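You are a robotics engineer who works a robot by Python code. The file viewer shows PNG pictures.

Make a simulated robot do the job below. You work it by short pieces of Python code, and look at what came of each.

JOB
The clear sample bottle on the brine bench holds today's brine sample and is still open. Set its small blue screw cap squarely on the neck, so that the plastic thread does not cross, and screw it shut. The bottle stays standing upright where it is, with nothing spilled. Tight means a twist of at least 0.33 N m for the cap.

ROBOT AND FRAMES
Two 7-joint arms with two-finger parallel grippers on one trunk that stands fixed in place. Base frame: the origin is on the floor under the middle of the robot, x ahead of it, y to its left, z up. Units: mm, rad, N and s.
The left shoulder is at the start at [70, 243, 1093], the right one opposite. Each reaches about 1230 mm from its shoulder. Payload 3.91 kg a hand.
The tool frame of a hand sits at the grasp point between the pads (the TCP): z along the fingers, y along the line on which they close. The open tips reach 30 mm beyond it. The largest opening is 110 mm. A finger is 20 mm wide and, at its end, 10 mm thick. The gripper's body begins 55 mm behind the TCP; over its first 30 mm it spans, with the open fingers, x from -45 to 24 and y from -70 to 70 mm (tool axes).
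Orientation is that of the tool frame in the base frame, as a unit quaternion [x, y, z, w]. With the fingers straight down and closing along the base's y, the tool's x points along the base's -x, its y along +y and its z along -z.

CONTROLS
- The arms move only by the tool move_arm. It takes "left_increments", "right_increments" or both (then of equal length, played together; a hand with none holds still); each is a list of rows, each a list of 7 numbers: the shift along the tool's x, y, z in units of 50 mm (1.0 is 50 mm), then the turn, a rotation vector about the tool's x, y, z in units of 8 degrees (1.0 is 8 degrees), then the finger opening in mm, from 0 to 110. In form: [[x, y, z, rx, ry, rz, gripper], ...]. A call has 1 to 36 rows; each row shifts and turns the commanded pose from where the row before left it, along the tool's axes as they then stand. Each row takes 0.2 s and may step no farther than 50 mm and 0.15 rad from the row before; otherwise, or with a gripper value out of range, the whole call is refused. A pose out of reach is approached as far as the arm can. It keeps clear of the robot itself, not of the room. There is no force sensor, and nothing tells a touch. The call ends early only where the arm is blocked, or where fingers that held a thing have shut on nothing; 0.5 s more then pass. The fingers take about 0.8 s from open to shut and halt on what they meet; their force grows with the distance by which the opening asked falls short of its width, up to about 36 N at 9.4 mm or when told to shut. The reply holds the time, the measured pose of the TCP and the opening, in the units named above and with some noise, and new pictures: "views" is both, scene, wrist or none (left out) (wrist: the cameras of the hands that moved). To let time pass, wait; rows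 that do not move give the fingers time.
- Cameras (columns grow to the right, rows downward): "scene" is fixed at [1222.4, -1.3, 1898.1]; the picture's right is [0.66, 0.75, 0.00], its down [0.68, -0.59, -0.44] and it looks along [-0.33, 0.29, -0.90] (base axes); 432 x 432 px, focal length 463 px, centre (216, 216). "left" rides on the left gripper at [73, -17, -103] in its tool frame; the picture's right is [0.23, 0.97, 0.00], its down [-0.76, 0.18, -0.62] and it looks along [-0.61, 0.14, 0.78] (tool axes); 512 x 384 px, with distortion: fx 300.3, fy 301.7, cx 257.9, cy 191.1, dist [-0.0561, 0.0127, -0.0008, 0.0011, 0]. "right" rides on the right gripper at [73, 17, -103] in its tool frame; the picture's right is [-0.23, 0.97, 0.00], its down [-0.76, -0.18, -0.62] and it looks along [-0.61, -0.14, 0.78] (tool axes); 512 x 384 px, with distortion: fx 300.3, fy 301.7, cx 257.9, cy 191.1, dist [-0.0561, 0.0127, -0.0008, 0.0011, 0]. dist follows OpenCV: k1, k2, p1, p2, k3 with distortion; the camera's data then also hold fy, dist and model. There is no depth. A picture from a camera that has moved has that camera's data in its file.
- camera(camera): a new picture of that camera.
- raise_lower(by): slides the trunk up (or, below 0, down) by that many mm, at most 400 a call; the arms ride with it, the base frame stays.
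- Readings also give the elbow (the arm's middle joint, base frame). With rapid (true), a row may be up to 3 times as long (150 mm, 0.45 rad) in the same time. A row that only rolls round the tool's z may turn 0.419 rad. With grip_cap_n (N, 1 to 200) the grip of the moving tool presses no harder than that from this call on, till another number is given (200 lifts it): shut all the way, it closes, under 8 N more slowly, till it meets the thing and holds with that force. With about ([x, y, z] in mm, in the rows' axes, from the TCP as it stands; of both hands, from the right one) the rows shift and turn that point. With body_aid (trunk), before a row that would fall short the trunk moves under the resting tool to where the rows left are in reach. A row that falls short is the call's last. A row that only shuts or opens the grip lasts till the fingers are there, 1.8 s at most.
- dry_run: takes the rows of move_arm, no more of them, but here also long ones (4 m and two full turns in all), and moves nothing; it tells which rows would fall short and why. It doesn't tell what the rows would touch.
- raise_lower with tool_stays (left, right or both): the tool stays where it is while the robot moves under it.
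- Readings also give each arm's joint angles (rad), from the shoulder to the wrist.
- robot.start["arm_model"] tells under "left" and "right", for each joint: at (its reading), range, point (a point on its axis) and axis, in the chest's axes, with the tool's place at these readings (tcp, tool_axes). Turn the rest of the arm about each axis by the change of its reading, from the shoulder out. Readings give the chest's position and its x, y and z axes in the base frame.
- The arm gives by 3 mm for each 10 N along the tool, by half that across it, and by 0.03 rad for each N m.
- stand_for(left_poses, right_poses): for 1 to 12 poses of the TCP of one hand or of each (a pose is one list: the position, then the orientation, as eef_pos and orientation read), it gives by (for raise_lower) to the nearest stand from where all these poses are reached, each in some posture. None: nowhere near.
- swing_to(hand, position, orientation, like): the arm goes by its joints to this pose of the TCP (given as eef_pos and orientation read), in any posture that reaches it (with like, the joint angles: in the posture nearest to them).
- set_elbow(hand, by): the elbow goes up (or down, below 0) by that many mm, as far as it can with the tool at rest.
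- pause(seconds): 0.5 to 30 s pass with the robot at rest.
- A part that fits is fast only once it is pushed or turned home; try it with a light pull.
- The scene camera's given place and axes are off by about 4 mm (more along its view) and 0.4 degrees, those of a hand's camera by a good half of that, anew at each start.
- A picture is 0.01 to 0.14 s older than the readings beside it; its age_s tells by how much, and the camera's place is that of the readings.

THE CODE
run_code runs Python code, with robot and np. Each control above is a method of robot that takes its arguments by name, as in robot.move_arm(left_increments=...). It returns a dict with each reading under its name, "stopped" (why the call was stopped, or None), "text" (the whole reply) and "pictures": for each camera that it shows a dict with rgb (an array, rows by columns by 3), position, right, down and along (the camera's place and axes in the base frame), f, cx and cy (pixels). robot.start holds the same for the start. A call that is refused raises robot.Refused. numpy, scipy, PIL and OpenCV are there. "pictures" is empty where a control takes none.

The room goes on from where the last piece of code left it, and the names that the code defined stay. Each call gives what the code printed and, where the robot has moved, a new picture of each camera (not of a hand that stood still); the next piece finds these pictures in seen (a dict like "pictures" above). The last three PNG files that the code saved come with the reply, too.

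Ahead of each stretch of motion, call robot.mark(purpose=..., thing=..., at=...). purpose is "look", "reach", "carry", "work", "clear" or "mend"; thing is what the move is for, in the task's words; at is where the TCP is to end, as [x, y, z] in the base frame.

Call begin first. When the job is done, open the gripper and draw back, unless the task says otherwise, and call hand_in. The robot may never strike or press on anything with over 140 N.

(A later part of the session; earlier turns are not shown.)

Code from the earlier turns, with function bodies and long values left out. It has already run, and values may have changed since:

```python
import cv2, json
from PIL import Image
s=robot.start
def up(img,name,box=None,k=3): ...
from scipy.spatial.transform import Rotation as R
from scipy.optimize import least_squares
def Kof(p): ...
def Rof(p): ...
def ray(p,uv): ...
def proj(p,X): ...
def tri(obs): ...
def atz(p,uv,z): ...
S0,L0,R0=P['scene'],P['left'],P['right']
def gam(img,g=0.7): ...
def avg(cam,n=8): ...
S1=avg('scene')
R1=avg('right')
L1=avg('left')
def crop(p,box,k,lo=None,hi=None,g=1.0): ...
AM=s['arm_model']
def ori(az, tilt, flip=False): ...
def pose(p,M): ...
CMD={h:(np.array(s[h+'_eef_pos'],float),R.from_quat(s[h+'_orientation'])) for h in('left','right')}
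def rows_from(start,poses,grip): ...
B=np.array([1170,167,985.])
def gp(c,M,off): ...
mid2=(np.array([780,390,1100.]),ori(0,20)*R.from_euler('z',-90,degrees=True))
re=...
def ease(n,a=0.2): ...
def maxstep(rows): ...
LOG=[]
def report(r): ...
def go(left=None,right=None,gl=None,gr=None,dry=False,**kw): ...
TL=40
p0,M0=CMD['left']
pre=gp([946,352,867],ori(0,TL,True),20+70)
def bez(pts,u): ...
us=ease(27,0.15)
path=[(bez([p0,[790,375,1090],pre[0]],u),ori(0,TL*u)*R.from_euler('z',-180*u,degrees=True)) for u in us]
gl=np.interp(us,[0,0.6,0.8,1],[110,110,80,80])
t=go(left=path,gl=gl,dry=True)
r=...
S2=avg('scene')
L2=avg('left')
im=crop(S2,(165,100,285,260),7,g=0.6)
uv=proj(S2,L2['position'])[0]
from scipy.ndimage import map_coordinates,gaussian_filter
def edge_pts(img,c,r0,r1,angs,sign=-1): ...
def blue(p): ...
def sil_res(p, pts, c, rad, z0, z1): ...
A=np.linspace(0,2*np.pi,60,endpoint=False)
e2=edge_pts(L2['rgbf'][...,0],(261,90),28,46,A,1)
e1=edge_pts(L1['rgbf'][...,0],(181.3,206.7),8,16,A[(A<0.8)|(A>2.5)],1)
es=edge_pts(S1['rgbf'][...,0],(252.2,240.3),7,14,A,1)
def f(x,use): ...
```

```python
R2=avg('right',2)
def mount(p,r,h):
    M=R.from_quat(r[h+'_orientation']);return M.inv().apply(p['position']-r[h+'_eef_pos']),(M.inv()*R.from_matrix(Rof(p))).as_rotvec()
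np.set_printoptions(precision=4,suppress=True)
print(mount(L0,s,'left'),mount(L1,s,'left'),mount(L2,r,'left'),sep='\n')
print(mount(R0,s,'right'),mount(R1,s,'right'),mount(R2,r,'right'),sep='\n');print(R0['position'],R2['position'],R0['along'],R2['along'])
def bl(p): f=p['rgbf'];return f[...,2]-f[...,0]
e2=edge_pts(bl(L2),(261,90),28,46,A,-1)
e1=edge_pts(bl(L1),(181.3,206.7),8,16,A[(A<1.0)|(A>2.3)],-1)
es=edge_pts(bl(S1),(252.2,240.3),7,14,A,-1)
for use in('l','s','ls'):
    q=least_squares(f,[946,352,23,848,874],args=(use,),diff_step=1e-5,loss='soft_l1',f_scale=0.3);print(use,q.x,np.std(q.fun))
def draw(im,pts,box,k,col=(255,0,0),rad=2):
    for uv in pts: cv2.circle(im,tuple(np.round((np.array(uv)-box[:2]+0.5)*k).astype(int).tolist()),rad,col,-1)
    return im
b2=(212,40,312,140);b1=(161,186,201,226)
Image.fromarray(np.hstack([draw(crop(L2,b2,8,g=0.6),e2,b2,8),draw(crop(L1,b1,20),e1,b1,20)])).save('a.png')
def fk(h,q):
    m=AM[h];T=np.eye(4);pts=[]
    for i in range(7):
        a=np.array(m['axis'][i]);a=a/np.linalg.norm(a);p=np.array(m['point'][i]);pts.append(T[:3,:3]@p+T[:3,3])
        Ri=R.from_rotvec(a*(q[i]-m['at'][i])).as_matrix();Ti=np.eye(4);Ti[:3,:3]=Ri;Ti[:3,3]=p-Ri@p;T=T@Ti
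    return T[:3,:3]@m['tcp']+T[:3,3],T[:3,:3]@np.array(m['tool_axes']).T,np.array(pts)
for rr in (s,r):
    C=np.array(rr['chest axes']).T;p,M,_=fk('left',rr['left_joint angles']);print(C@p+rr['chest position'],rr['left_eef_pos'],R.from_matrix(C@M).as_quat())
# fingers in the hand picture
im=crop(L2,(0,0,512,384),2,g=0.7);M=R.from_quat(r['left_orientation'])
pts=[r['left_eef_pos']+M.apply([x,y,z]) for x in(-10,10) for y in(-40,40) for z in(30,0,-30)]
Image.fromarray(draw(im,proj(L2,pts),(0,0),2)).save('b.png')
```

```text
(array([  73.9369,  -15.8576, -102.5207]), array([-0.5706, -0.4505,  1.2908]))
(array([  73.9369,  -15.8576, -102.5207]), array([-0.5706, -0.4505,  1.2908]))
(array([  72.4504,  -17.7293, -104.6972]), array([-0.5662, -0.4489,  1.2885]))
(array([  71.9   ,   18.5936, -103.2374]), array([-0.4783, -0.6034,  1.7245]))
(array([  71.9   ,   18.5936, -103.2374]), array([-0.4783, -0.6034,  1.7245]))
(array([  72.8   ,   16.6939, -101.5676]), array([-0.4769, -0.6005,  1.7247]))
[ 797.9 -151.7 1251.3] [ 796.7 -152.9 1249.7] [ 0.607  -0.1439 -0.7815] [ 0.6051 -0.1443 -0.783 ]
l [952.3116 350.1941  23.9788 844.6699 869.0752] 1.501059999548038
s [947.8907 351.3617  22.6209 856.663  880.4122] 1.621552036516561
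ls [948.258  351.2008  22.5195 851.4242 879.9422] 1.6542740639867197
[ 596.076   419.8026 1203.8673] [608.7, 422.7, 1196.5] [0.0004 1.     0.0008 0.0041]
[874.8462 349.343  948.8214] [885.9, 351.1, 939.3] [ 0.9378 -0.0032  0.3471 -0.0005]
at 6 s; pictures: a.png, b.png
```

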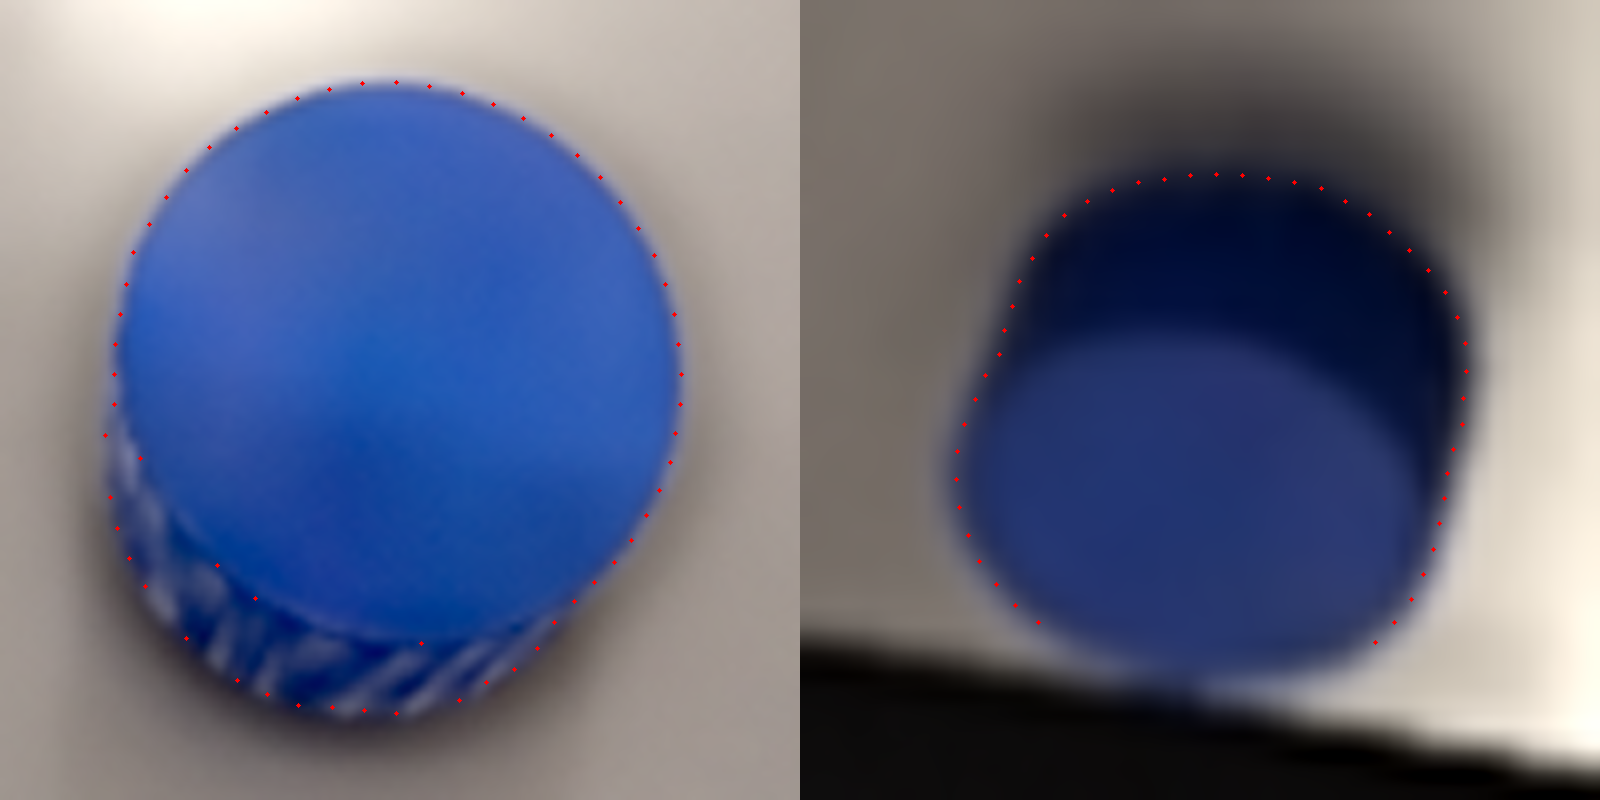

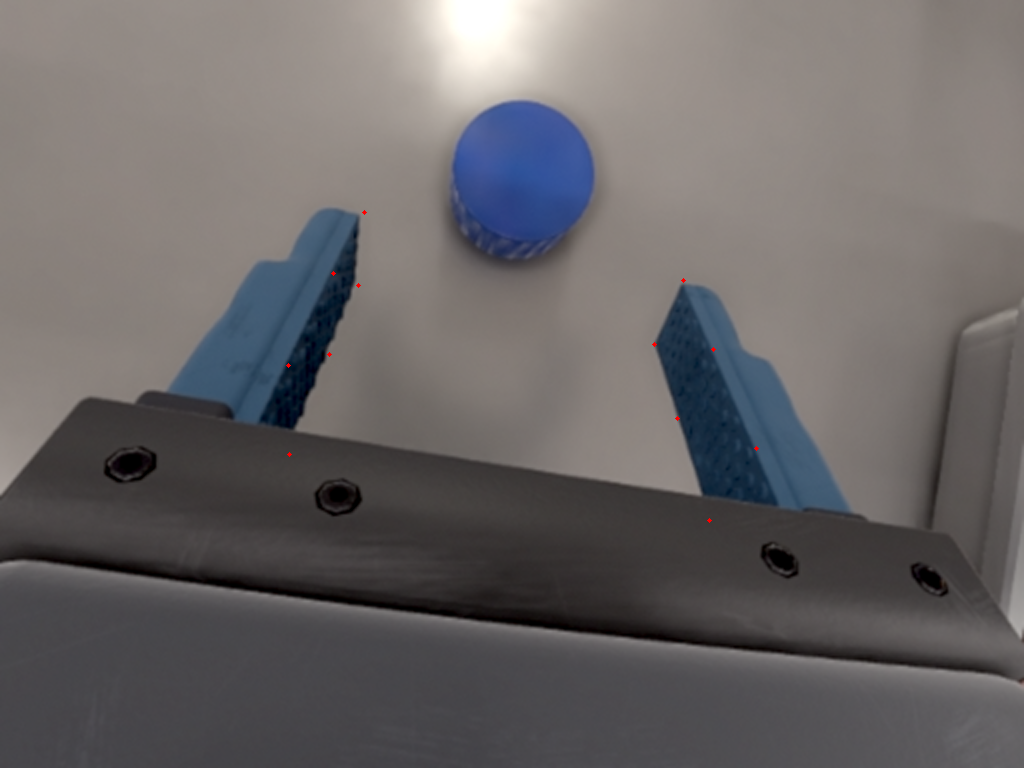

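```python
r1=r
M=R.from_quat(r1['left_orientation'])
box=(175,110,275,240);im=crop(S2,box,9,g=0.6)
pts=[r1['left_eef_pos']+M.apply([x,y,30]) for x in(-10,10) for y in(-40,40,-50,50)]+[r1['left_eef_pos']+M.apply([0,0,-190])]
Image.fromarray(draw(im,proj(S2,pts),box,9)).save('a.png')
tiles=[]
for p,bs in((L2,[(150,95,200,155),(315,130,365,190)]),(L1,[(115,90,165,150),(345,138,395,198)]),(R1,[(120,138,170,198),(360,85,410,145)])):
    tiles.append(np.vstack([crop(p,b,10,g=0.7) for b in bs]))
Image.fromarray(np.hstack(tiles)).save('b.png')
def line_pts(img,a,b,n=25,w=4,sign=1):
    a=np.array(a,float);b=np.array(b,float);d=(b-a)/np.linalg.norm(b-a);nn=np.array([-d[1],d[0]]);out=[]
    for t in np.linspace(0,1,n):
        c=a+(b-a)*t;ss=np.arange(-w,w,0.1)
        v=np.mean([map_coordinates(img,[c[1]+ss*nn[1]+k*d[1],c[0]+ss*nn[0]+k*d[0]],order=3,mode='nearest') for k in(-2,-1,0,1,2)],0)
        g=np.gradient(gaussian_filter(v,4));g=np.abs(g) if sign==0 else g*sign
        out.append(c+ss[np.argmax(g)]*nn)
    return np.array(out)
gr=lambda p:p['rgbf'].mean(-1)
ES_front=line_pts(gr(S1),(25,278.5),(370,31),sign=0)
ES_side=line_pts(gr(S1),(28,326),(98,428),sign=0)
ER_side=line_pts(gr(R1),(252,3),(299,222),sign=0)
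EL_front=line_pts(gr(L1),(200,54),(500,131),w=3,sign=1)
for p,e in((S1,ES_front),(L1,EL_front),(S1,ES_side),(R1,ER_side)):
    print(np.array([atz(p,uv,848)[:2] for uv in e[::4]]).round(1).tolist())
Image.fromarray(draw(crop(L1,(0,0,512,200),3,g=0.7),EL_front,(0,0),3)).save('c.png')
```

```text
[[657.7, -112.7], [657.8, 50.0], [657.6, 227.3], [656.8, 421.4], [657.8, 634.3], [657.6, 869.4], [657.8, 1130.2]]
[[658.4, 352.6], [659.7, 425.6], [668.0, 502.2], [668.1, 583.4], [668.2, 669.8], [668.6, 762.9], [660.7, 859.5]]
[[763.4, -163.9], [813.4, -164.0], [861.9, -163.7], [908.5, -168.4], [954.0, -168.5], [998.1, -168.3], [1041.0, -168.4]]
[[838.4, -169.9], [879.0, -169.8], [925.0, -169.9], [977.8, -169.9], [1039.3, -169.9], [1112.2, -169.8], [1200.5, -169.8]]
at 6 s; pictures: a.png, b.png, c.png
```

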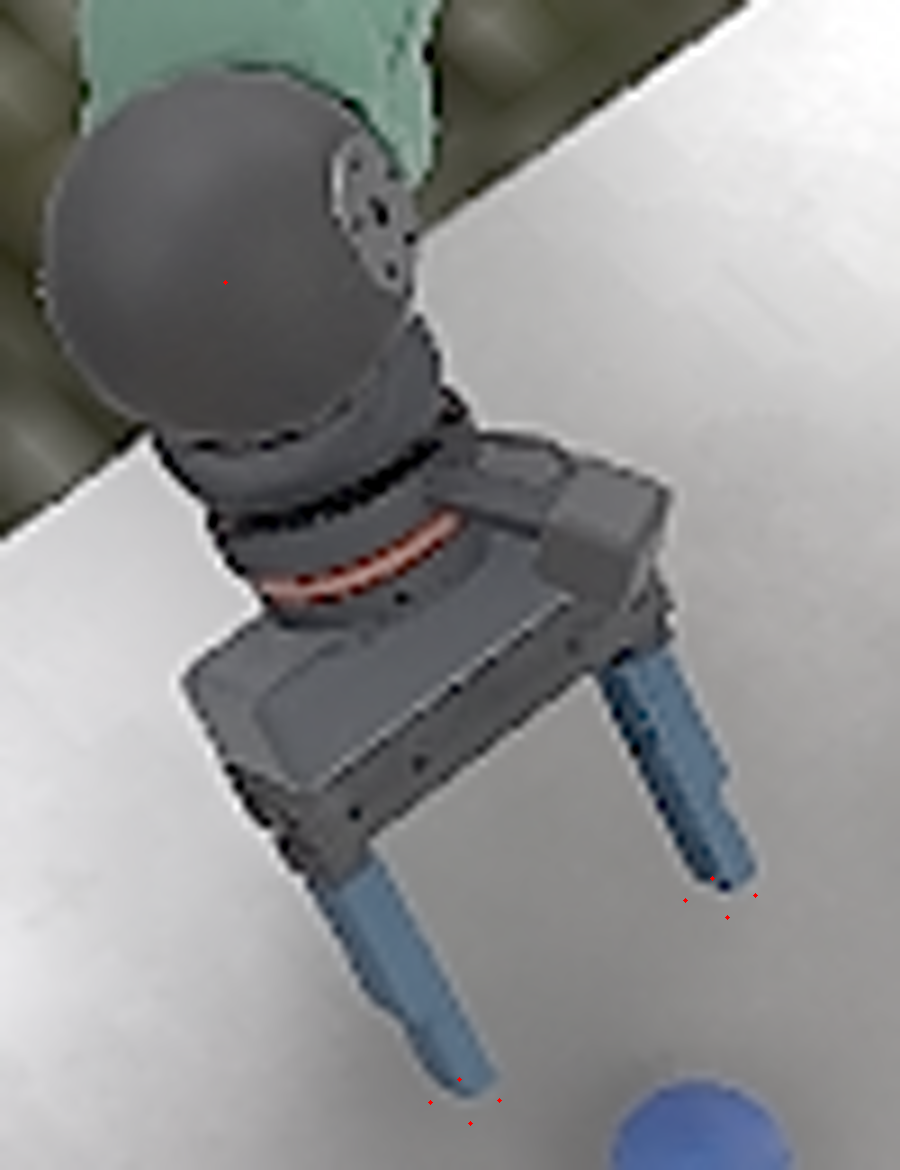

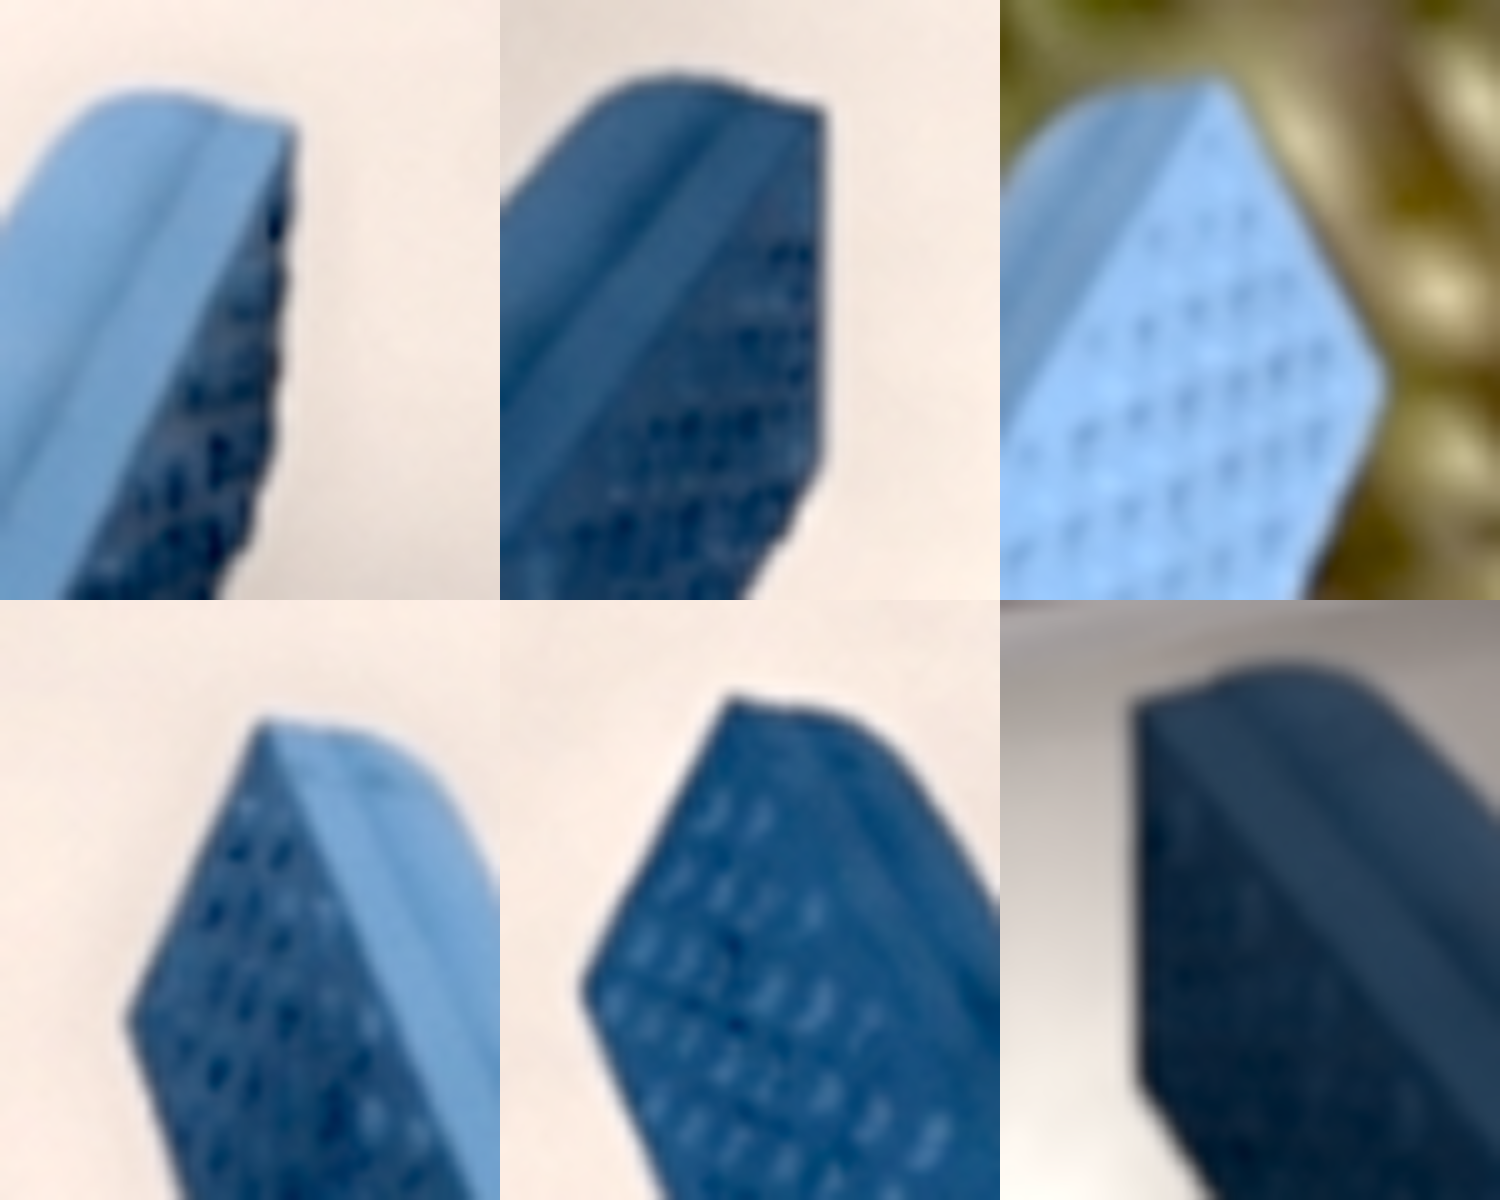

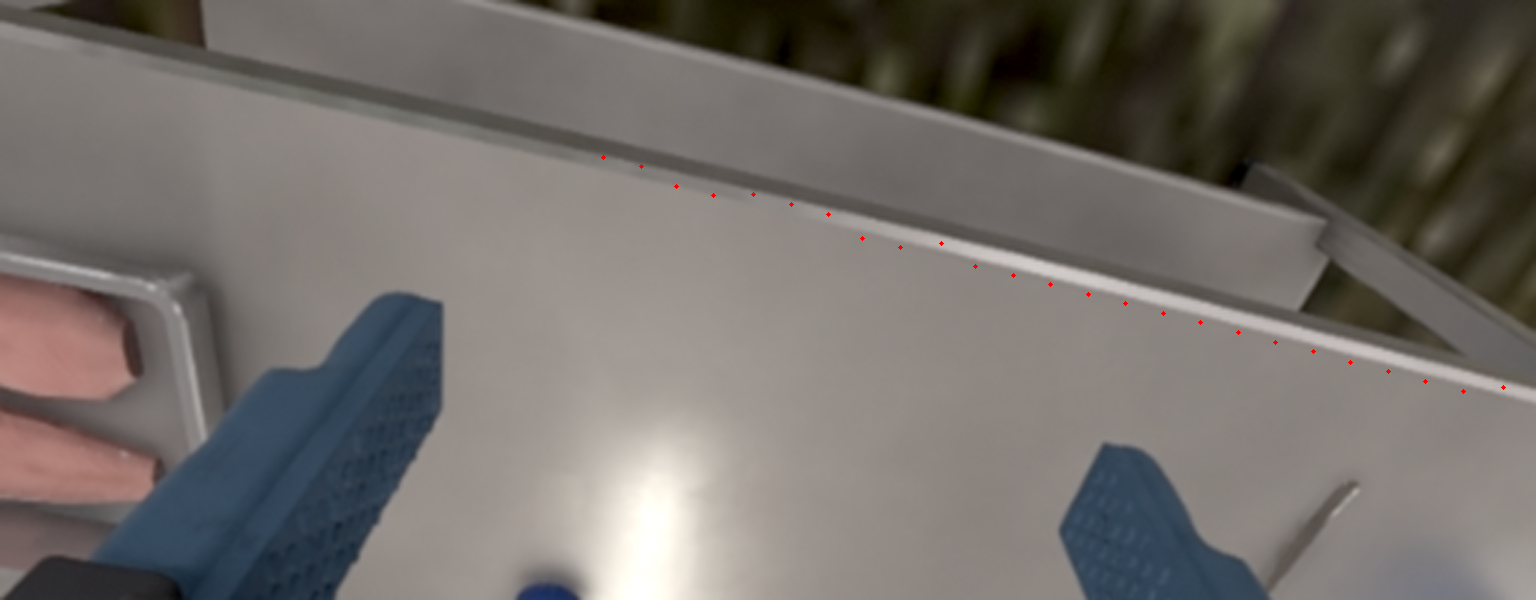

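```python
def nom(h):
    sg=1 if h=='left' else -1
    al=np.array([-0.6065,0.1425*sg,0.7822]);al/=np.linalg.norm(al);rt=np.array([0.1425*sg,0.6065,0]);rt/=np.linalg.norm(rt)
    return np.array([73,-17*sg,-103.]),R.from_matrix(np.array([rt,np.cross(al,rt),al]).T)
def handpose(p,r,h):
    # mean of the reading and of the pose that the camera's data imply
    t,N=nom(h);Ma=R.from_quat(r[h+'_orientation']);Mb=R.from_matrix(Rof(p))*N.inv()
    M=R.concatenate([Ma,Mb]).mean();return (np.array(r[h+'_eef_pos'])+p['position']-M.apply(t))/2,M
def mk(p,pos,Rm):
    q={k:p[k] for k in p};m=Rm.as_matrix();q.update(position=pos,right=m[:,0],down=m[:,1],along=m[:,2]);return q
def hcam(p,hp,h,x):
    t,N=nom(h);return mk(p,hp[0]+hp[1].apply(t+x[:3]),hp[1]*R.from_rotvec(x[3:]/1000)*N)
def scam(p,x): return mk(p,S0['position']+x[:3],R.from_rotvec(x[3:]/1000)*R.from_matrix(Rof(S0)))
def pert(hp,x): return hp[0]+x[:3],R.from_rotvec(x[3:]/1000)*hp[1]
def px(b,u,v,k=10): return (b[0]+u/k-0.5,b[1]+v/k-0.5)
TIPS={'left':[((1,-40.0),px((150,95),299,122)),((1,40.0),px((315,130),260,115)),((-1,40.0),px((315,130),123,418)),
 ((1,-55),px((115,90),327,106)),((-1,-55),px((115,90),324,468)),((1,55),px((345,138),228,92)),((-1,55),px((345,138),77,388))],
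 'right':[((1,-55),px((120,138),226,72)),((-1,-55),px((120,138),392,382)),((1,55),px((360,85),128,100)),((-1,55),px((360,85),136,485))]}
I0=(np.zeros(3),R.identity())
HP={'L1':handpose(L1,s,'left'),'L2':handpose(L2,r1,'left'),'R1':handpose(R1,s,'right')}
def solve(blocks,fun):
    keys=list(blocks);x0=np.concatenate([np.array(blocks[k][0],float) for k in keys]);sg=np.concatenate([np.broadcast_to(np.array(blocks[k][1],float),(len(blocks[k][0]),)) for k in keys])
    ix=np.cumsum([0]+[len(blocks[k][0]) for k in keys]);un=lambda x:{k:x[ix[i]:ix[i+1]] for i,k in enumerate(keys)}
    F=lambda d:np.concatenate([fun(un(x0+d)),d/sg])
    d=np.zeros_like(x0)
    for it in range(8):
        f0=F(d);J=np.array([(F(d+0.02*e)-f0)/0.02 for e in np.eye(len(d))]).T
        st=np.linalg.lstsq(J,-f0,rcond=None)[0];d+=st
        if np.abs(st).max()<0.03:break
    return un(x0+d),un(np.sqrt(np.diag(np.linalg.inv(J.T@J)))),F(d)
q=least_squares(f,[946,352,23,848,874],args=('l',),diff_step=1e-5,loss='soft_l1',f_scale=0.3)
e2c=e2[np.abs(q.fun[:60])<1.5]
Z6=np.zeros(6)
blocks={'sc':(Z6,[4,4,6,6,6,6]),'ml':(Z6,[2,2,2,3.5,3.5,3.5]),'mr':(Z6,[2,2,2,3.5,3.5,3.5]),'tip':([9,29.5,0.5],[0.7,0.7,0.5]),'cap':([951,350,23.5,846,871],50)}
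for k in HP:blocks[k]=(Z6,[0.7]*3+[1.5]*3)
def base_res(v):
    o=[]
    for h,m,p in(('left','ml',L1),('right','mr',R1)):
        c=hcam(p,I0,h,v[m]);X=[(a*v['tip'][0],y+np.sign(y)*v['tip'][2],v['tip'][1]) for (a,y),_ in TIPS[h]]
        o.append((proj(c,X)-[u for _,u in TIPS[h]]).ravel()/0.5)
    sc=scam(S1,v['sc']);h1=pert(HP['L1'],v['L1']);h2=pert(HP['L2'],v['L2']);c1=hcam(L1,h1,'left',v['ml']);c2=hcam(L2,h2,'left',v['ml']);cr=hcam(R1,pert(HP['R1'],v['R1']),'right',v['mr'])
    c=v['cap']
    for cam,e in((sc,es),(c1,e1),(c2,e2c)): o.append(sil_res(cam,e,c[:2],c[2],c[3],c[4])/1.0)
    o.append((proj(sc,h2[0]+h2[1].apply([0,0,-190]))[0]-px((175,110),231,253,9))/0.6)
    a=np.array([atz(sc,uv,c[3])[0] for uv in ES_front]);o.append((a-a.mean())/1.0)
    b=np.array([atz(c1,uv,c[3])[0] for uv in EL_front[10:23]]);o.append((b-b.mean())/1.0);o.append([(b.mean()-a.mean()-3)/3])
    a=np.array([atz(sc,uv,c[3])[1] for uv in ES_side[13:]]);b=np.array([atz(cr,uv,c[3])[1] for uv in ER_side])
    o+= [(a-a.mean())/1.,(b-b.mean())/1.,[(a.mean()-b.mean())/1.5]]
    return np.concatenate(o)
V,SD,res=solve(blocks,base_res)
np.set_printoptions(precision=2,suppress=True,linewidth=160)
for k in V:print(k,V[k],SD[k])
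print(res[:22],res.std())
sc=scam(S1,V['sc'])
print(atz(sc,(259.5,365.5),V['cap'][3]),[atz(sc,(264.4,355),z) for z in(970,990,1010)],atz(sc,(189.5,436),848))
```

```text
sc [-0.14 -0.36 -4.95 -2.48 -0.12  1.14] [3.2  3.28 3.01 2.74 3.22 1.54]
ml [ 0.27 -0.86 -1.45 -3.88 -3.19  1.24] [0.57 0.4  0.93 2.11 2.26 1.55]
mr [-4.41  0.4   3.29  1.14 -0.73  0.59] [0.6  0.5  0.88 2.85 3.36 1.63]
tip [ 9.63 29.53  0.47] [0.1  0.61 0.31]
cap [948.45 350.31  23.03 852.86 876.9 ] [0.95 0.62 0.23 1.75 1.7 ]
L1 [ 0.1   0.26  0.26  0.23 -0.6   0.7 ] [0.68 0.65 0.68 1.43 1.43 1.36]
L2 [-0.09 -0.32 -0.17 -0.23 -0.11 -0.19] [0.67 0.64 0.68 1.47 1.48 1.48]
R1 [ 0.    0.07 -0.03  0.09  0.   -0.77] [0.7  0.68 0.7  1.49 1.5  1.33]
[ 0.02 -0.22  0.04 -0.02 -0.15  0.25 -0.14 -0.33 -0.2  -0.45  0.31  0.48 -0.31  0.38  0.44  0.52  0.07  0.27  0.42 -0.07 -0.89 -0.58] 0.5199275642225318
[1170.18  165.58  852.86] [array([1168.04,  167.33,  970.  ]), array([1169.22,  163.67,  990.  ]), array([1170.39,  160.01, 1010.  ])] [1176.94  -36.4   848.  ]
at 6 s; pictures: none, as the robot has not moved
```

```python
CMD['left']=(HP['L2'][0].copy(),R.concatenate([HP['L2'][1],CMD['left'][1]]).mean())
CMD['right']=(np.array([869.6,-169.6,1147.8]),R.from_quat([0,1,-0.001,0]))
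from scipy.spatial.transform import Slerp
def lin(a,b,us,via=None):
    sl=Slerp([0,1],R.concatenate([a[1],b[1]]));pts=[a[0]]+([] if via is None else list(via))+[b[0]]
    return [(bez(pts,u),sl(min(1,max(0,u)))) for u in us]
AZR=45;TR=65
dR=np.array([np.cos(np.radians(AZR)),np.sin(np.radians(AZR)),0])
gR=gp([1170,166,908],ori(AZR,TR),10)
preR=(gR[0]-130*dR+[0,0,42],gR[1])
gL=gp([948.5,350.3,871.5],ori(0,TL,True),20)
us=ease(14,0.25)
pl=lin(CMD['left'],gL,us);pr=lin(CMD['right'],preR,us,via=[[985,-25,1030]])
for p,M in pr: print(p,'cam',p+M.apply([92,19,-112]),'wrist',p+M.apply([0,0,-190]))
t=go(left=pl,right=pr,gl=80,gr=110,dry=True)
if 'every row' in t:
    robot.mark(purpose='reach',thing='small blue screw cap (left hand) and clear sample bottle (right hand)',at=[float(x) for x in gL[0]])
    r2=go(left=pl,right=pr,gl=80,gr=110)
```

```text
[ 872.71 -165.7  1144.62] cam [ 778.93 -148.03 1255.35] wrist [ 869.96 -166.48 1334.6 ]
[ 881.99 -154.12 1135.19] cam [ 783.04 -141.14 1242.  ] wrist [ 871.06 -158.53 1324.82]
[ 897.25 -135.2  1119.77] cam [ 790.38 -130.19 1219.39] wrist [ 872.98 -146.13 1307.89]
[ 918.16 -109.5  1098.82] cam [ 801.8  -115.86 1187.08] wrist [ 876.05 -130.5  1282.9 ]
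[ 938.56  -84.73 1078.63] cam [ 814.68 -102.5  1154.18] wrist [ 879.82 -116.71 1256.47]
[ 958.45  -60.89 1059.19] cam [ 829.14  -89.94 1120.89] wrist [ 884.57 -104.61 1228.7 ]
[ 977.82  -37.98 1040.51] cam [ 845.28  -77.99 1087.44] wrist [ 890.54  -93.98 1199.72]
[ 996.67  -16.   1022.57] cam [ 863.15  -66.48 1054.08] wrist [ 897.97  -84.63 1169.7 ]
[1015.02    5.05 1005.39] cam [ 882.76  -55.22 1021.06] wrist [ 907.02  -76.35 1138.85]
[1032.85   25.17  988.96] cam [904.1  -44.06 988.64] wrist [ 917.86  -68.93 1107.39]
[1050.16   44.36  973.28] cam [927.1  -32.85 957.08] wrist [ 930.61  -62.16 1075.56]
[1062.21   57.5   962.54] cam [944.5  -24.75 935.2 ] wrist [ 940.92  -57.62 1052.74]
[1069.32   65.15  956.28] cam [955.3  -19.82 922.39] wrist [ 947.6   -54.97 1039.07]
[1071.67   67.67  954.23] cam [958.96 -18.17 918.18] wrist [ 949.9   -54.1  1034.52]
{'left_increments': (np.float64(6.9199657409219535), np.float64(0.0002409562168250838)), 'right_increments': (np.float64(39.19659904261222), np.float64(0.12822280524864568))}
every row is in reach
t 10.3 stopped None chest [12.4, 2.9, 1091.8]
left [937.5 349.6 886.2] dpos [ 1.86 -0.7  -0.62] drot(mrad) [ 1.4  0.2 -3.8] w 80.1 q [1.403, 0.948, -1.436, 1.703, -2.196, 1.082, 0.874] elbow [411.3, 659.3, 1039.8]
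right [1071.9   64.6  954.8] dpos [ 0.23 -3.07  0.57] drot(mrad) [ 0.8  0.2 -4.1] w 110.2 q [1.297, 0.346, -1.178, 1.246, 1.168, -0.616, 0.058] elbow [575.0, -391.0, 965.0]
at 10 s; pictures: scene, right, left
```

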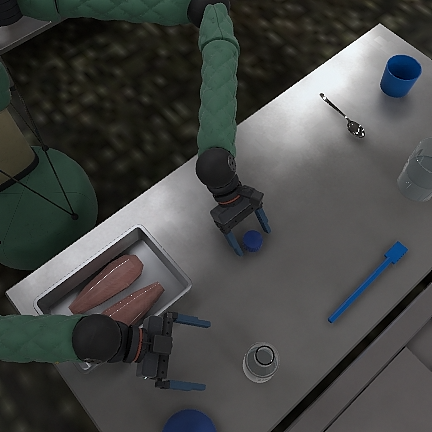

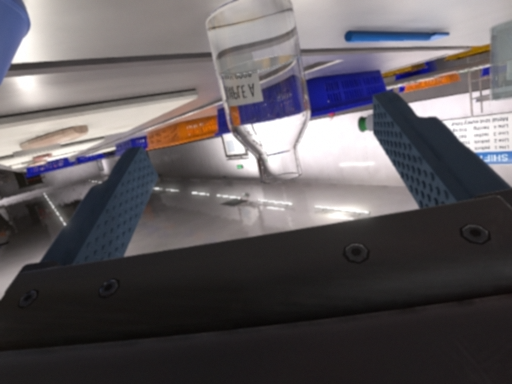

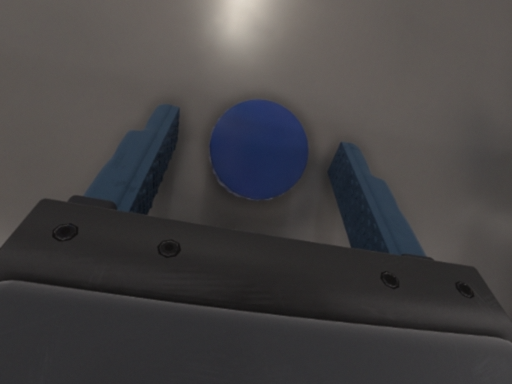

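```python
S3=avg('scene');L3=avg('left');R3=avg('right')
HP['L3']=handpose(L3,r2,'left');HP['R3']=handpose(R3,r2,'right')
def green_top(p):return p['rgbf'][...,2]-p['rgbf'][...,0]
e3=edge_pts(bl(L3),(259,150),42,54,A,-1)
e3=e3[(A<0.7)|(A>3.4)]
for k in('L3','R3'):blocks[k]=(Z6,[0.7]*3+[1.5]*3)
def res3(v):
    c=v['cap'];c3=hcam(L3,pert(HP['L3'],v['L3']),'left',v['ml'])
    return np.concatenate([base_res(v),sil_res(c3,e3,c[:2],c[2],c[3],c[4])/1.0])
V,SD,res=solve(blocks,res3)
for k in V:print(k,V[k],SD[k])
h3=pert(HP['L3'],V['L3']);print('grip centre',h3[0]+h3[1].apply([0,0,20]))
b=(199,90,319,210);Image.fromarray(draw(crop(L3,b,8,g=0.7),e3,b,8)).save('a.png')
Image.fromarray(crop(R3,(180,0,340,200),6)).save('b.png')
Image.fromarray(crop(S3,(60,280,300,432),5,g=0.6)).save('c.png')
```

```text
sc [ 0.43 -0.46 -4.38 -2.59 -0.65  1.19] [3.18 3.28 2.96 2.73 3.17 1.53]
ml [ 0.25 -0.89 -1.59 -4.   -2.97  1.12] [0.57 0.4  0.92 2.09 2.22 1.53]
mr [-4.4   0.45  3.17  1.39 -0.74  0.66] [0.6  0.49 0.87 2.84 3.36 1.62]
tip [ 9.63 29.43  0.48] [0.1  0.61 0.3 ]
cap [949.33 350.39  23.13 852.12 876.25] [0.71 0.49 0.22 1.52 1.54]
L1 [ 0.14  0.32  0.3   0.31 -0.73  0.75] [0.68 0.64 0.68 1.41 1.42 1.36]
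L2 [ 0.48 -0.17 -0.1  -0.14 -0.33 -0.11] [0.54 0.51 0.61 1.46 1.47 1.47]
R1 [-0.    0.01 -0.03  0.02  0.   -0.76] [0.7  0.68 0.7  1.49 1.5  1.33]
L3 [-0.65 -0.14 -0.12 -0.01  0.06 -0.01] [0.53 0.47 0.6  1.5  1.5  1.5 ]
R3 [-0.  0.  0.  0. -0.  0.] [0.7 0.7 0.7 1.5 1.5 1.5]
grip centre [949.14 349.99 870.78]
at 10 s; pictures: a.png, b.png, c.png
```

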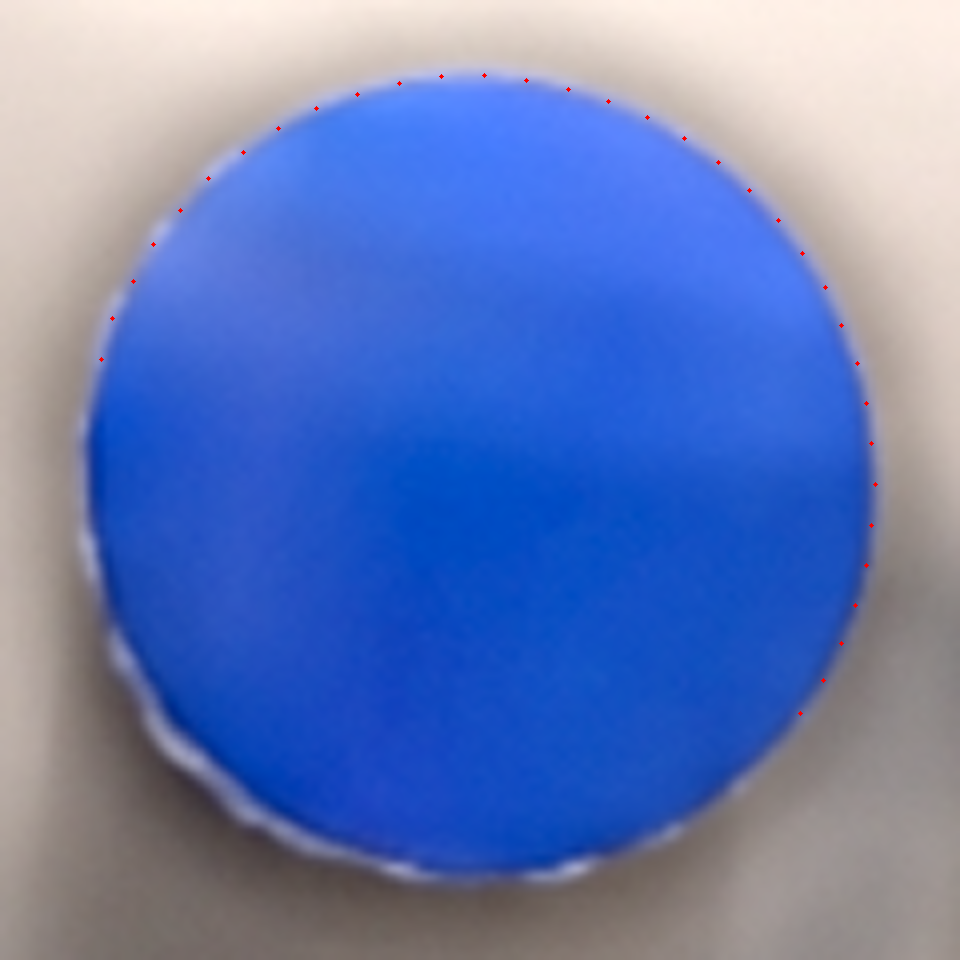

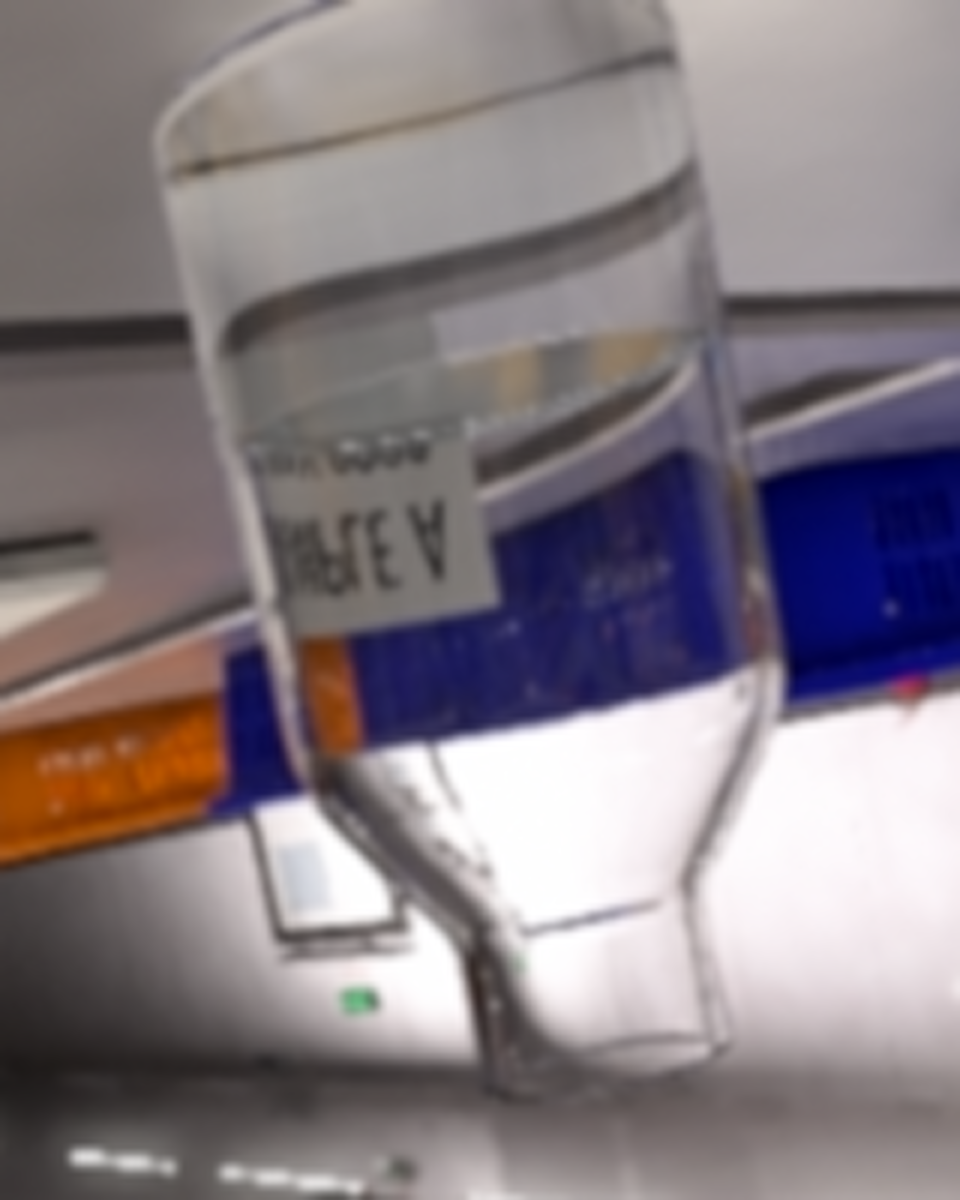

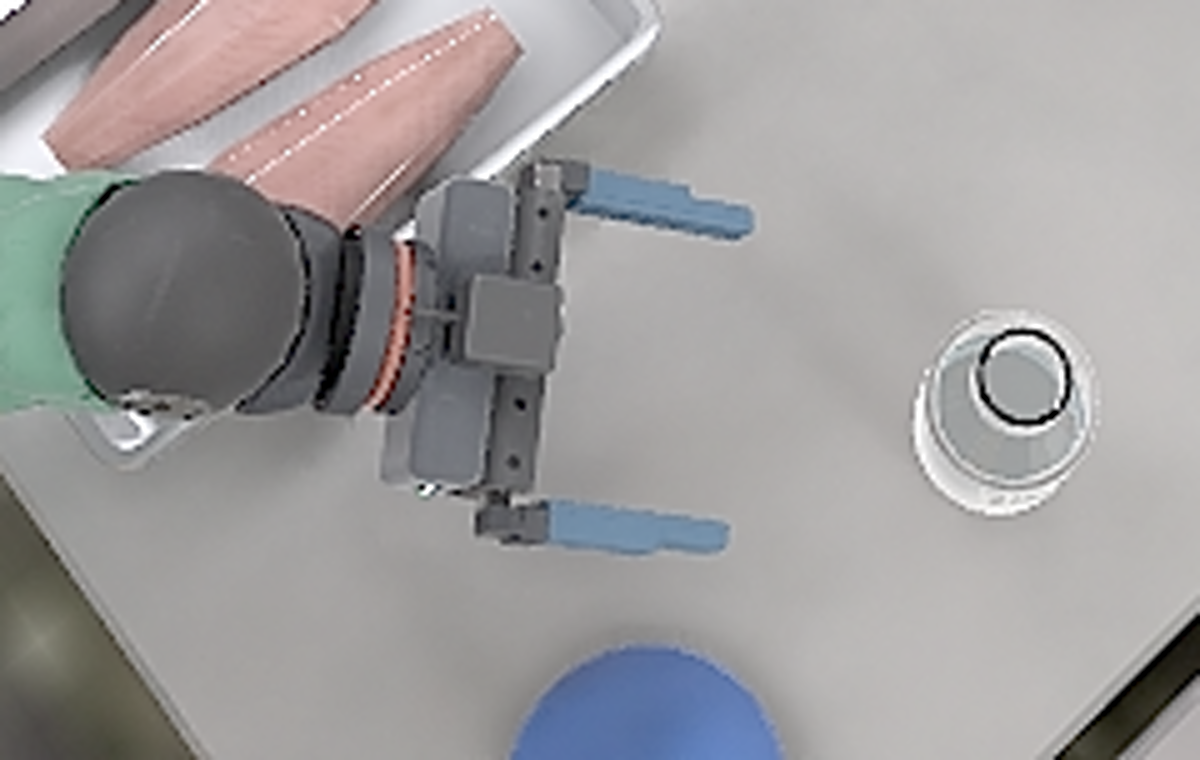

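```python
bb=(180,0)
P6=lambda L:np.array([px(bb,u,v,6) for u,v in L])
Rbody=P6([(158,185),(190,335),(254,605),(290,755),(680,65),(727,310),(762,490),(786,650)])
Rneck=P6([(461,970),(479,1060),(703,890),(729,1005)])
Rtop=P6([(490,1097),(560,1102),(660,1080),(728,1050)])
Rbot=P6([(165,102),(230,48),(325,-3)])
Rsh=P6([(305,790),(788,690)]);Rnb=P6([(456,945),(700,875)])
def ridge(img,c,r0,r1,angs):
    out=[]
    for a in angs:
        rr=np.arange(r0,r1,0.05);x=c[0]+rr*np.cos(a);y=c[1]+rr*np.sin(a);i=np.argmin(map_coordinates(img,[y,x],order=3));out.append((x[i],y[i]))
    return np.array(out)
Srim=ridge(gr(S3),(264.4,355),7,11,A[::2])
blocks['bot']=([1170,166,36,19,1000,18],50)
def res4(v):
    b=v['bot'];z0=v['cap'][3];hr=pert(HP['R3'],v['R3']);c=hcam(R3,hr,'right',v['mr']);sc=scam(S3,v['sc'])
    return np.concatenate([res3(v),sil_res(c,Rbody,b,b[2],z0,970)/0.7,sil_res(c,np.vstack([Rneck,Rtop]),b,b[3],950,b[4])/0.7,sil_res(c,Rbot,b,b[2],z0,970)/1.5,
       sil_res(sc,Srim,b,b[5],b[4]-0.01,b[4])/1.,(proj(sc,hr[0]+hr[1].apply([0,0,-190]))[0]-px((60,280),183,292,5))/0.6])
V,SD,res=solve(blocks,res4)
for k in V:print(k,V[k],SD[k])
print(res4(V)[-51:])
c=hcam(R3,pert(HP['R3'],V['R3']),'right',V['mr'])
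def zaxis(c,uv,xy):
    o,d=ray(c,uv);t=((np.array(xy)-o[:2])@d[:2])/(d[:2]@d[:2]);X=o+t*d;return X[2],np.linalg.norm(X[:2]-xy)
print([zaxis(c,uv,V['bot'][:2]) for uv in np.vstack([Rsh,Rnb])])
```

```text
sc [ 1.36 -0.21 -4.56 -2.74  0.03  1.32] [2.87 2.83 2.67 2.58 3.04 1.44]
ml [ 0.38 -0.92 -1.65 -4.06 -3.32  1.08] [0.51 0.4  0.87 2.09 2.13 1.53]
mr [-4.35  0.39  3.06  0.59 -0.45  1.2 ] [0.59 0.48 0.8  2.7  3.26 1.56]
tip [ 9.64 29.51  0.54] [0.1  0.6  0.28]
cap [949.46 350.4   23.15 852.46 876.31] [0.59 0.48 0.2  0.9  1.19]
L1 [ 0.19  0.33  0.33  0.32 -0.84  0.76] [0.67 0.64 0.68 1.41 1.41 1.36]
L2 [ 0.62 -0.17 -0.08 -0.17 -0.35 -0.13] [0.52 0.5  0.59 1.46 1.47 1.47]
R1 [ 0.   -0.   -0.03  0.    0.01 -0.57] [0.7  0.67 0.7  1.47 1.5  1.32]
L3 [-0.55 -0.13 -0.07 -0.01  0.05 -0.01] [0.5  0.47 0.59 1.5  1.5  1.5 ]
R3 [-0.3  -0.01 -0.08  0.46  0.54 -0.03] [0.6  0.63 0.64 1.43 1.45 1.4 ]
bot [1170.25  164.49   35.32   18.28  986.37   16.99] [0.93 0.78 0.27 0.31 0.91 0.35]
[ 0.25  0.74  0.12 -0.32 -1.11 -0.09  0.77 -0.13 -0.42 -0.11 -0.22  0.92 -0.19  0.41 -0.13 -0.2  -0.51 -0.41  0.42 -0.23 -0.07  0.18  0.3   0.09 -0.12  0.01
 -0.12 -0.12 -0.01 -0.06 -0.13  0.01  0.17 -0.16  0.12  0.02 -0.09  0.11  0.19  0.    0.16 -0.09 -0.06  0.03  0.02  0.04 -0.08 -0.03 -0.06  0.36  0.31]
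[(np.float64(938.5107023576011), np.float64(34.13248900245481)), (np.float64(939.1898294511151), np.float64(34.48109523395377)), (np.float64(964.3547848785056), np.float64(17.973505276446527)), (np.float64(961.7450008744798), np.float64(18.109944281420297))]
at 10 s; pictures: none, as the robot has not moved
```

```python
import itertools
def boxes(h,w):
    t,N=nom(h);x=V['ml' if h=='left' else 'mr'];I=R.identity()
    o={'body':([0,0,-83],[25,70,28],I),'box':([-34.5,0,-73],[10.5,18,18],I),'cam':(t+x[:3]+N.apply([0,0,-13]),[12,12,12],N),'flange':([0,0,-140],[40,40,30],I),'wrist':([0,0,-190],[44,44,44],I)}
    for sg in(-1,1):
        o['tip%d'%sg]=([0,sg*(w/2+5.5),15],[10,5.5,15],I);o['fin%d'%sg]=([0,sg*(w/2+7.5),-35],[10,7.5,38],I)
    return o
def wire(b,n=12):
    c,hs,N=b;pts=[]
    for ax in range(3):
        for a,bq in itertools.product((-1,1),(-1,1)):
            for t in np.linspace(-1,1,n):
                v=[a,bq];v.insert(ax,t);pts.append(v)
    return c+N.apply(np.array(pts)*hs)
def clearance(pl,wl,pr,wr):
    best=(1e9,);BL=boxes('left',wl);BR=boxes('right',wr)
    for (pa,Ba),(pb,Bb) in(((pl,BL),(pr,BR)),((pr,BR),(pl,BL))):
        for ka,a in Ba.items():
            X=pb[1].inv().apply(pa[0]+pa[1].apply(wire(a))-pb[0])
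            for kb,(c,hs,N) in Bb.items():
                d=np.linalg.norm(np.maximum(np.abs(N.inv().apply(X-c))-hs,0),axis=1).min()
                if d<best[0]:best=(round(float(d),1),ka,kb)
    return best
sc=scam(S2,V['sc']);h2=pert(HP['L2'],V['L2']);hr=pert(HP['R3'],V['R3'])
box=(185,140,275,240);bx=boxes('left',80)
Image.fromarray(draw(crop(S2,box,10,g=0.6),proj(sc,h2[0]+h2[1].apply(np.vstack([wire(bx[k]) for k in('cam','tip1','fin1','body')]))),box,10,rad=1)).save('a.png')
box=(120,300,220,400);bx=boxes('right',110)
Image.fromarray(draw(crop(S3,box,10,g=0.6),proj(sc,hr[0]+hr[1].apply(np.vstack([wire(bx[k]) for k in('box','tip1','fin1')]))),box,10,rad=1)).save('b.png')
BX=V['bot'][:2].copy()
TR=67;gR=gp([*BX,904],ori(AZR,TR),17)
print('lowest right',(gR[0]+gR[1].apply(wire(boxes('right',70)['cam'])))[:,2].min())
for az in range(-60,61,10):print(az,clearance(gp([*BX,983.5],ori(az,TL,True),20),58,gR,70))
```

```text
lowest right 866.3264268214245
-60 (8.7, 'tip1', 'box')
-50 (8.5, 'box', 'tip1')
-40 (8.4, 'tip1', 'box')
-30 (8.6, 'tip1', 'box')
-20 (9.9, 'tip1', 'box')
-10 (11.9, 'box', 'tip1')
0 (14.9, 'box', 'tip1')
10 (19.2, 'tip1', 'box')
20 (24.4, 'box', 'fin1')
30 (24.4, 'box', 'box')
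40 (24.4, 'box', 'box')
50 (24.4, 'box', 'box')
60 (24.4, 'box', 'box')
at 10 s; pictures: a.png, b.png
```

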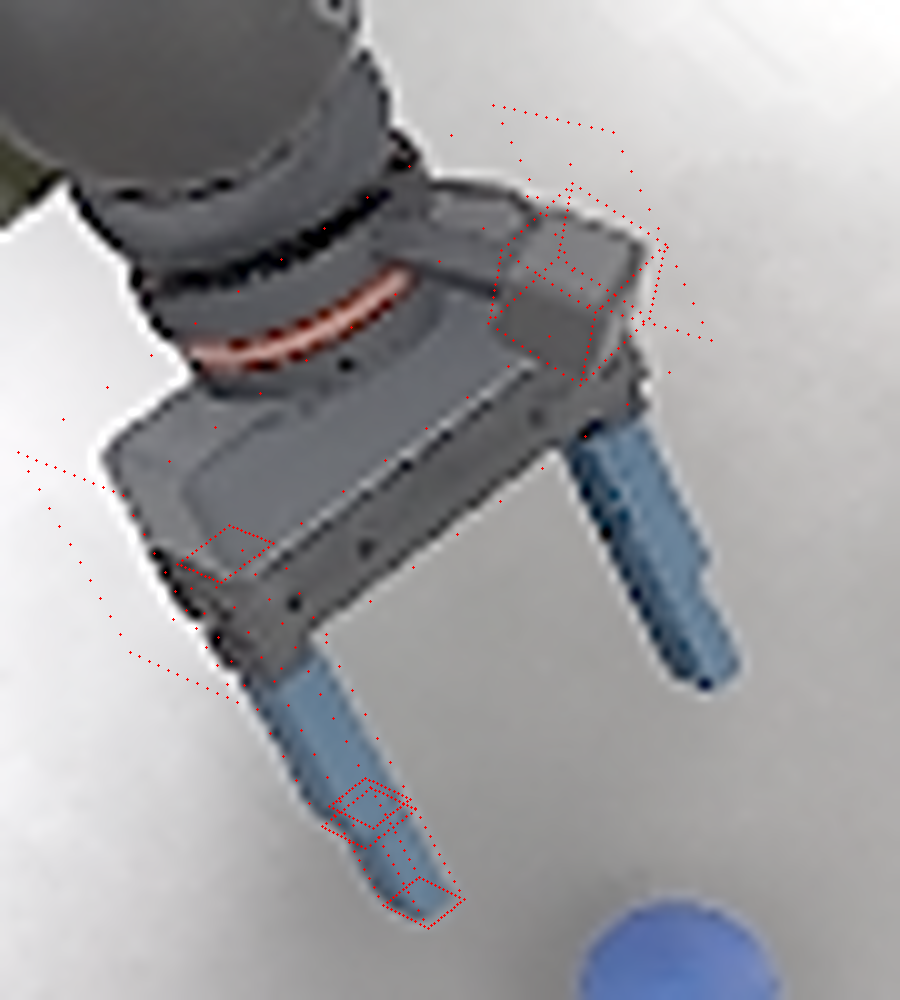

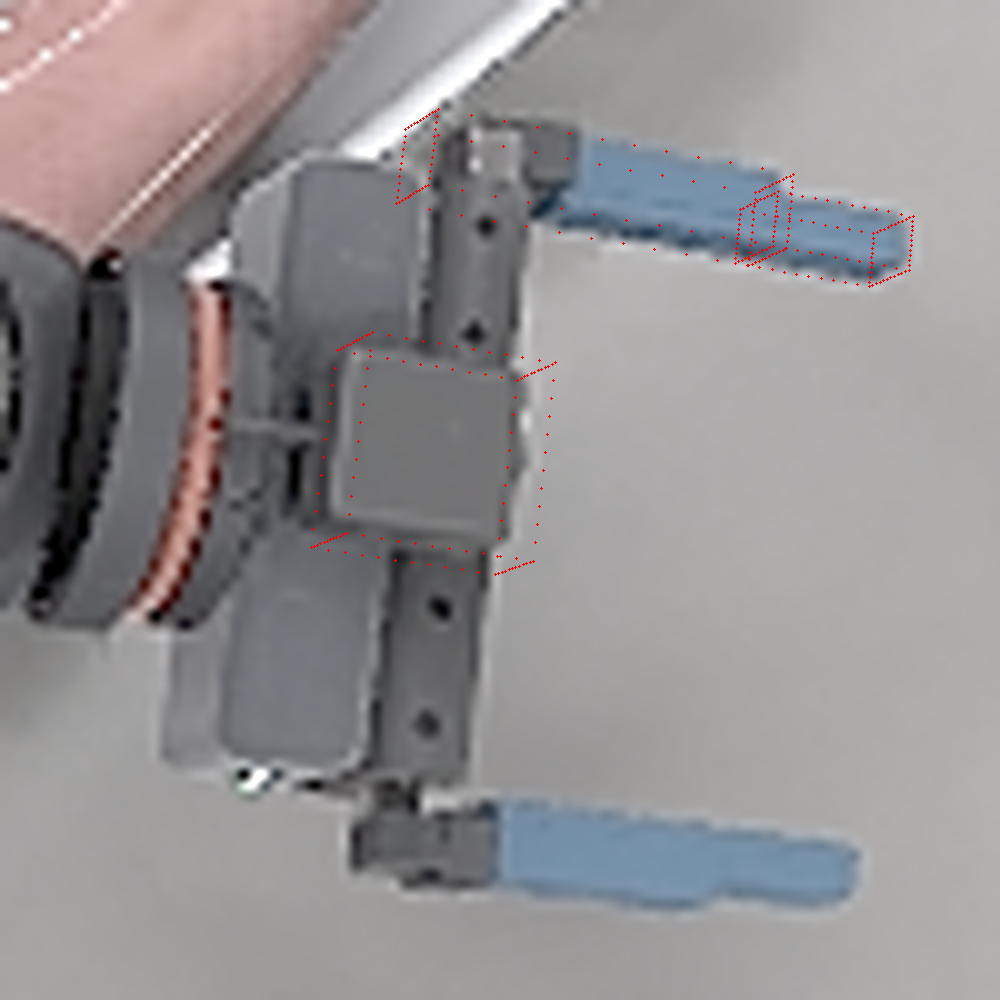

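```python
CMD['right']=(hr[0].copy(),R.from_rotvec([0,0,-0.003])*CMD['right'][1])
h3=pert(HP['L3'],V['L3']);print((h3[1]*CMD['left'][1].inv()).as_rotvec()*1000)
CMD['left']=(h3[0].copy(),R.from_rotvec([0.0005,0,-0.003])*CMD['left'][1])
us=ease(9,0.3)
pr=lin(CMD['right'],gR,us,via=[gR[0]-60*dR+[0,0,28]])
pl=[CMD['left']]*9
t=go(left=pl,right=pr,gl=[80]*4+[0]*5,gr=110,dry=True)
if 'every row' in t:
    robot.mark(purpose='reach',thing='clear sample bottle',at=[float(x) for x in gR[0]])
    r3=go(left=pl,right=pr,gl=[80]*4+[0]*5,gr=[110]*5+[95]*4,grip_cap_n=22)
```

```text
[ 2.01 -0.21 -4.16]
{'left_increments': (np.float64(0.0), np.float64(0.0)), 'right_increments': (np.float64(20.81636521089873), np.float64(0.005531881630129215))}
every row is in reach
t 12.6 stopped None chest [12.5, 3.3, 1092.0]
left [937.2 349.6 886.4] dpos [ 0.82 -0.42  0.25] drot(mrad) [ 0.9  0.2 -0.8] w 46.8 q [1.403, 0.946, -1.436, 1.705, -2.197, 1.086, 0.878] elbow [412.9, 660.5, 1041.2]
right [1156.7  154.7  910.3] dpos [-2.49  1.28 -0.34] drot(mrad) [-1.2  3.7  2.6] w 94.4 q [1.311, 0.051, -1.126, 0.752, 1.401, -0.511, -0.351] elbow [600.0, -233.9, 969.5]
at 13 s; pictures: scene, right, left
```

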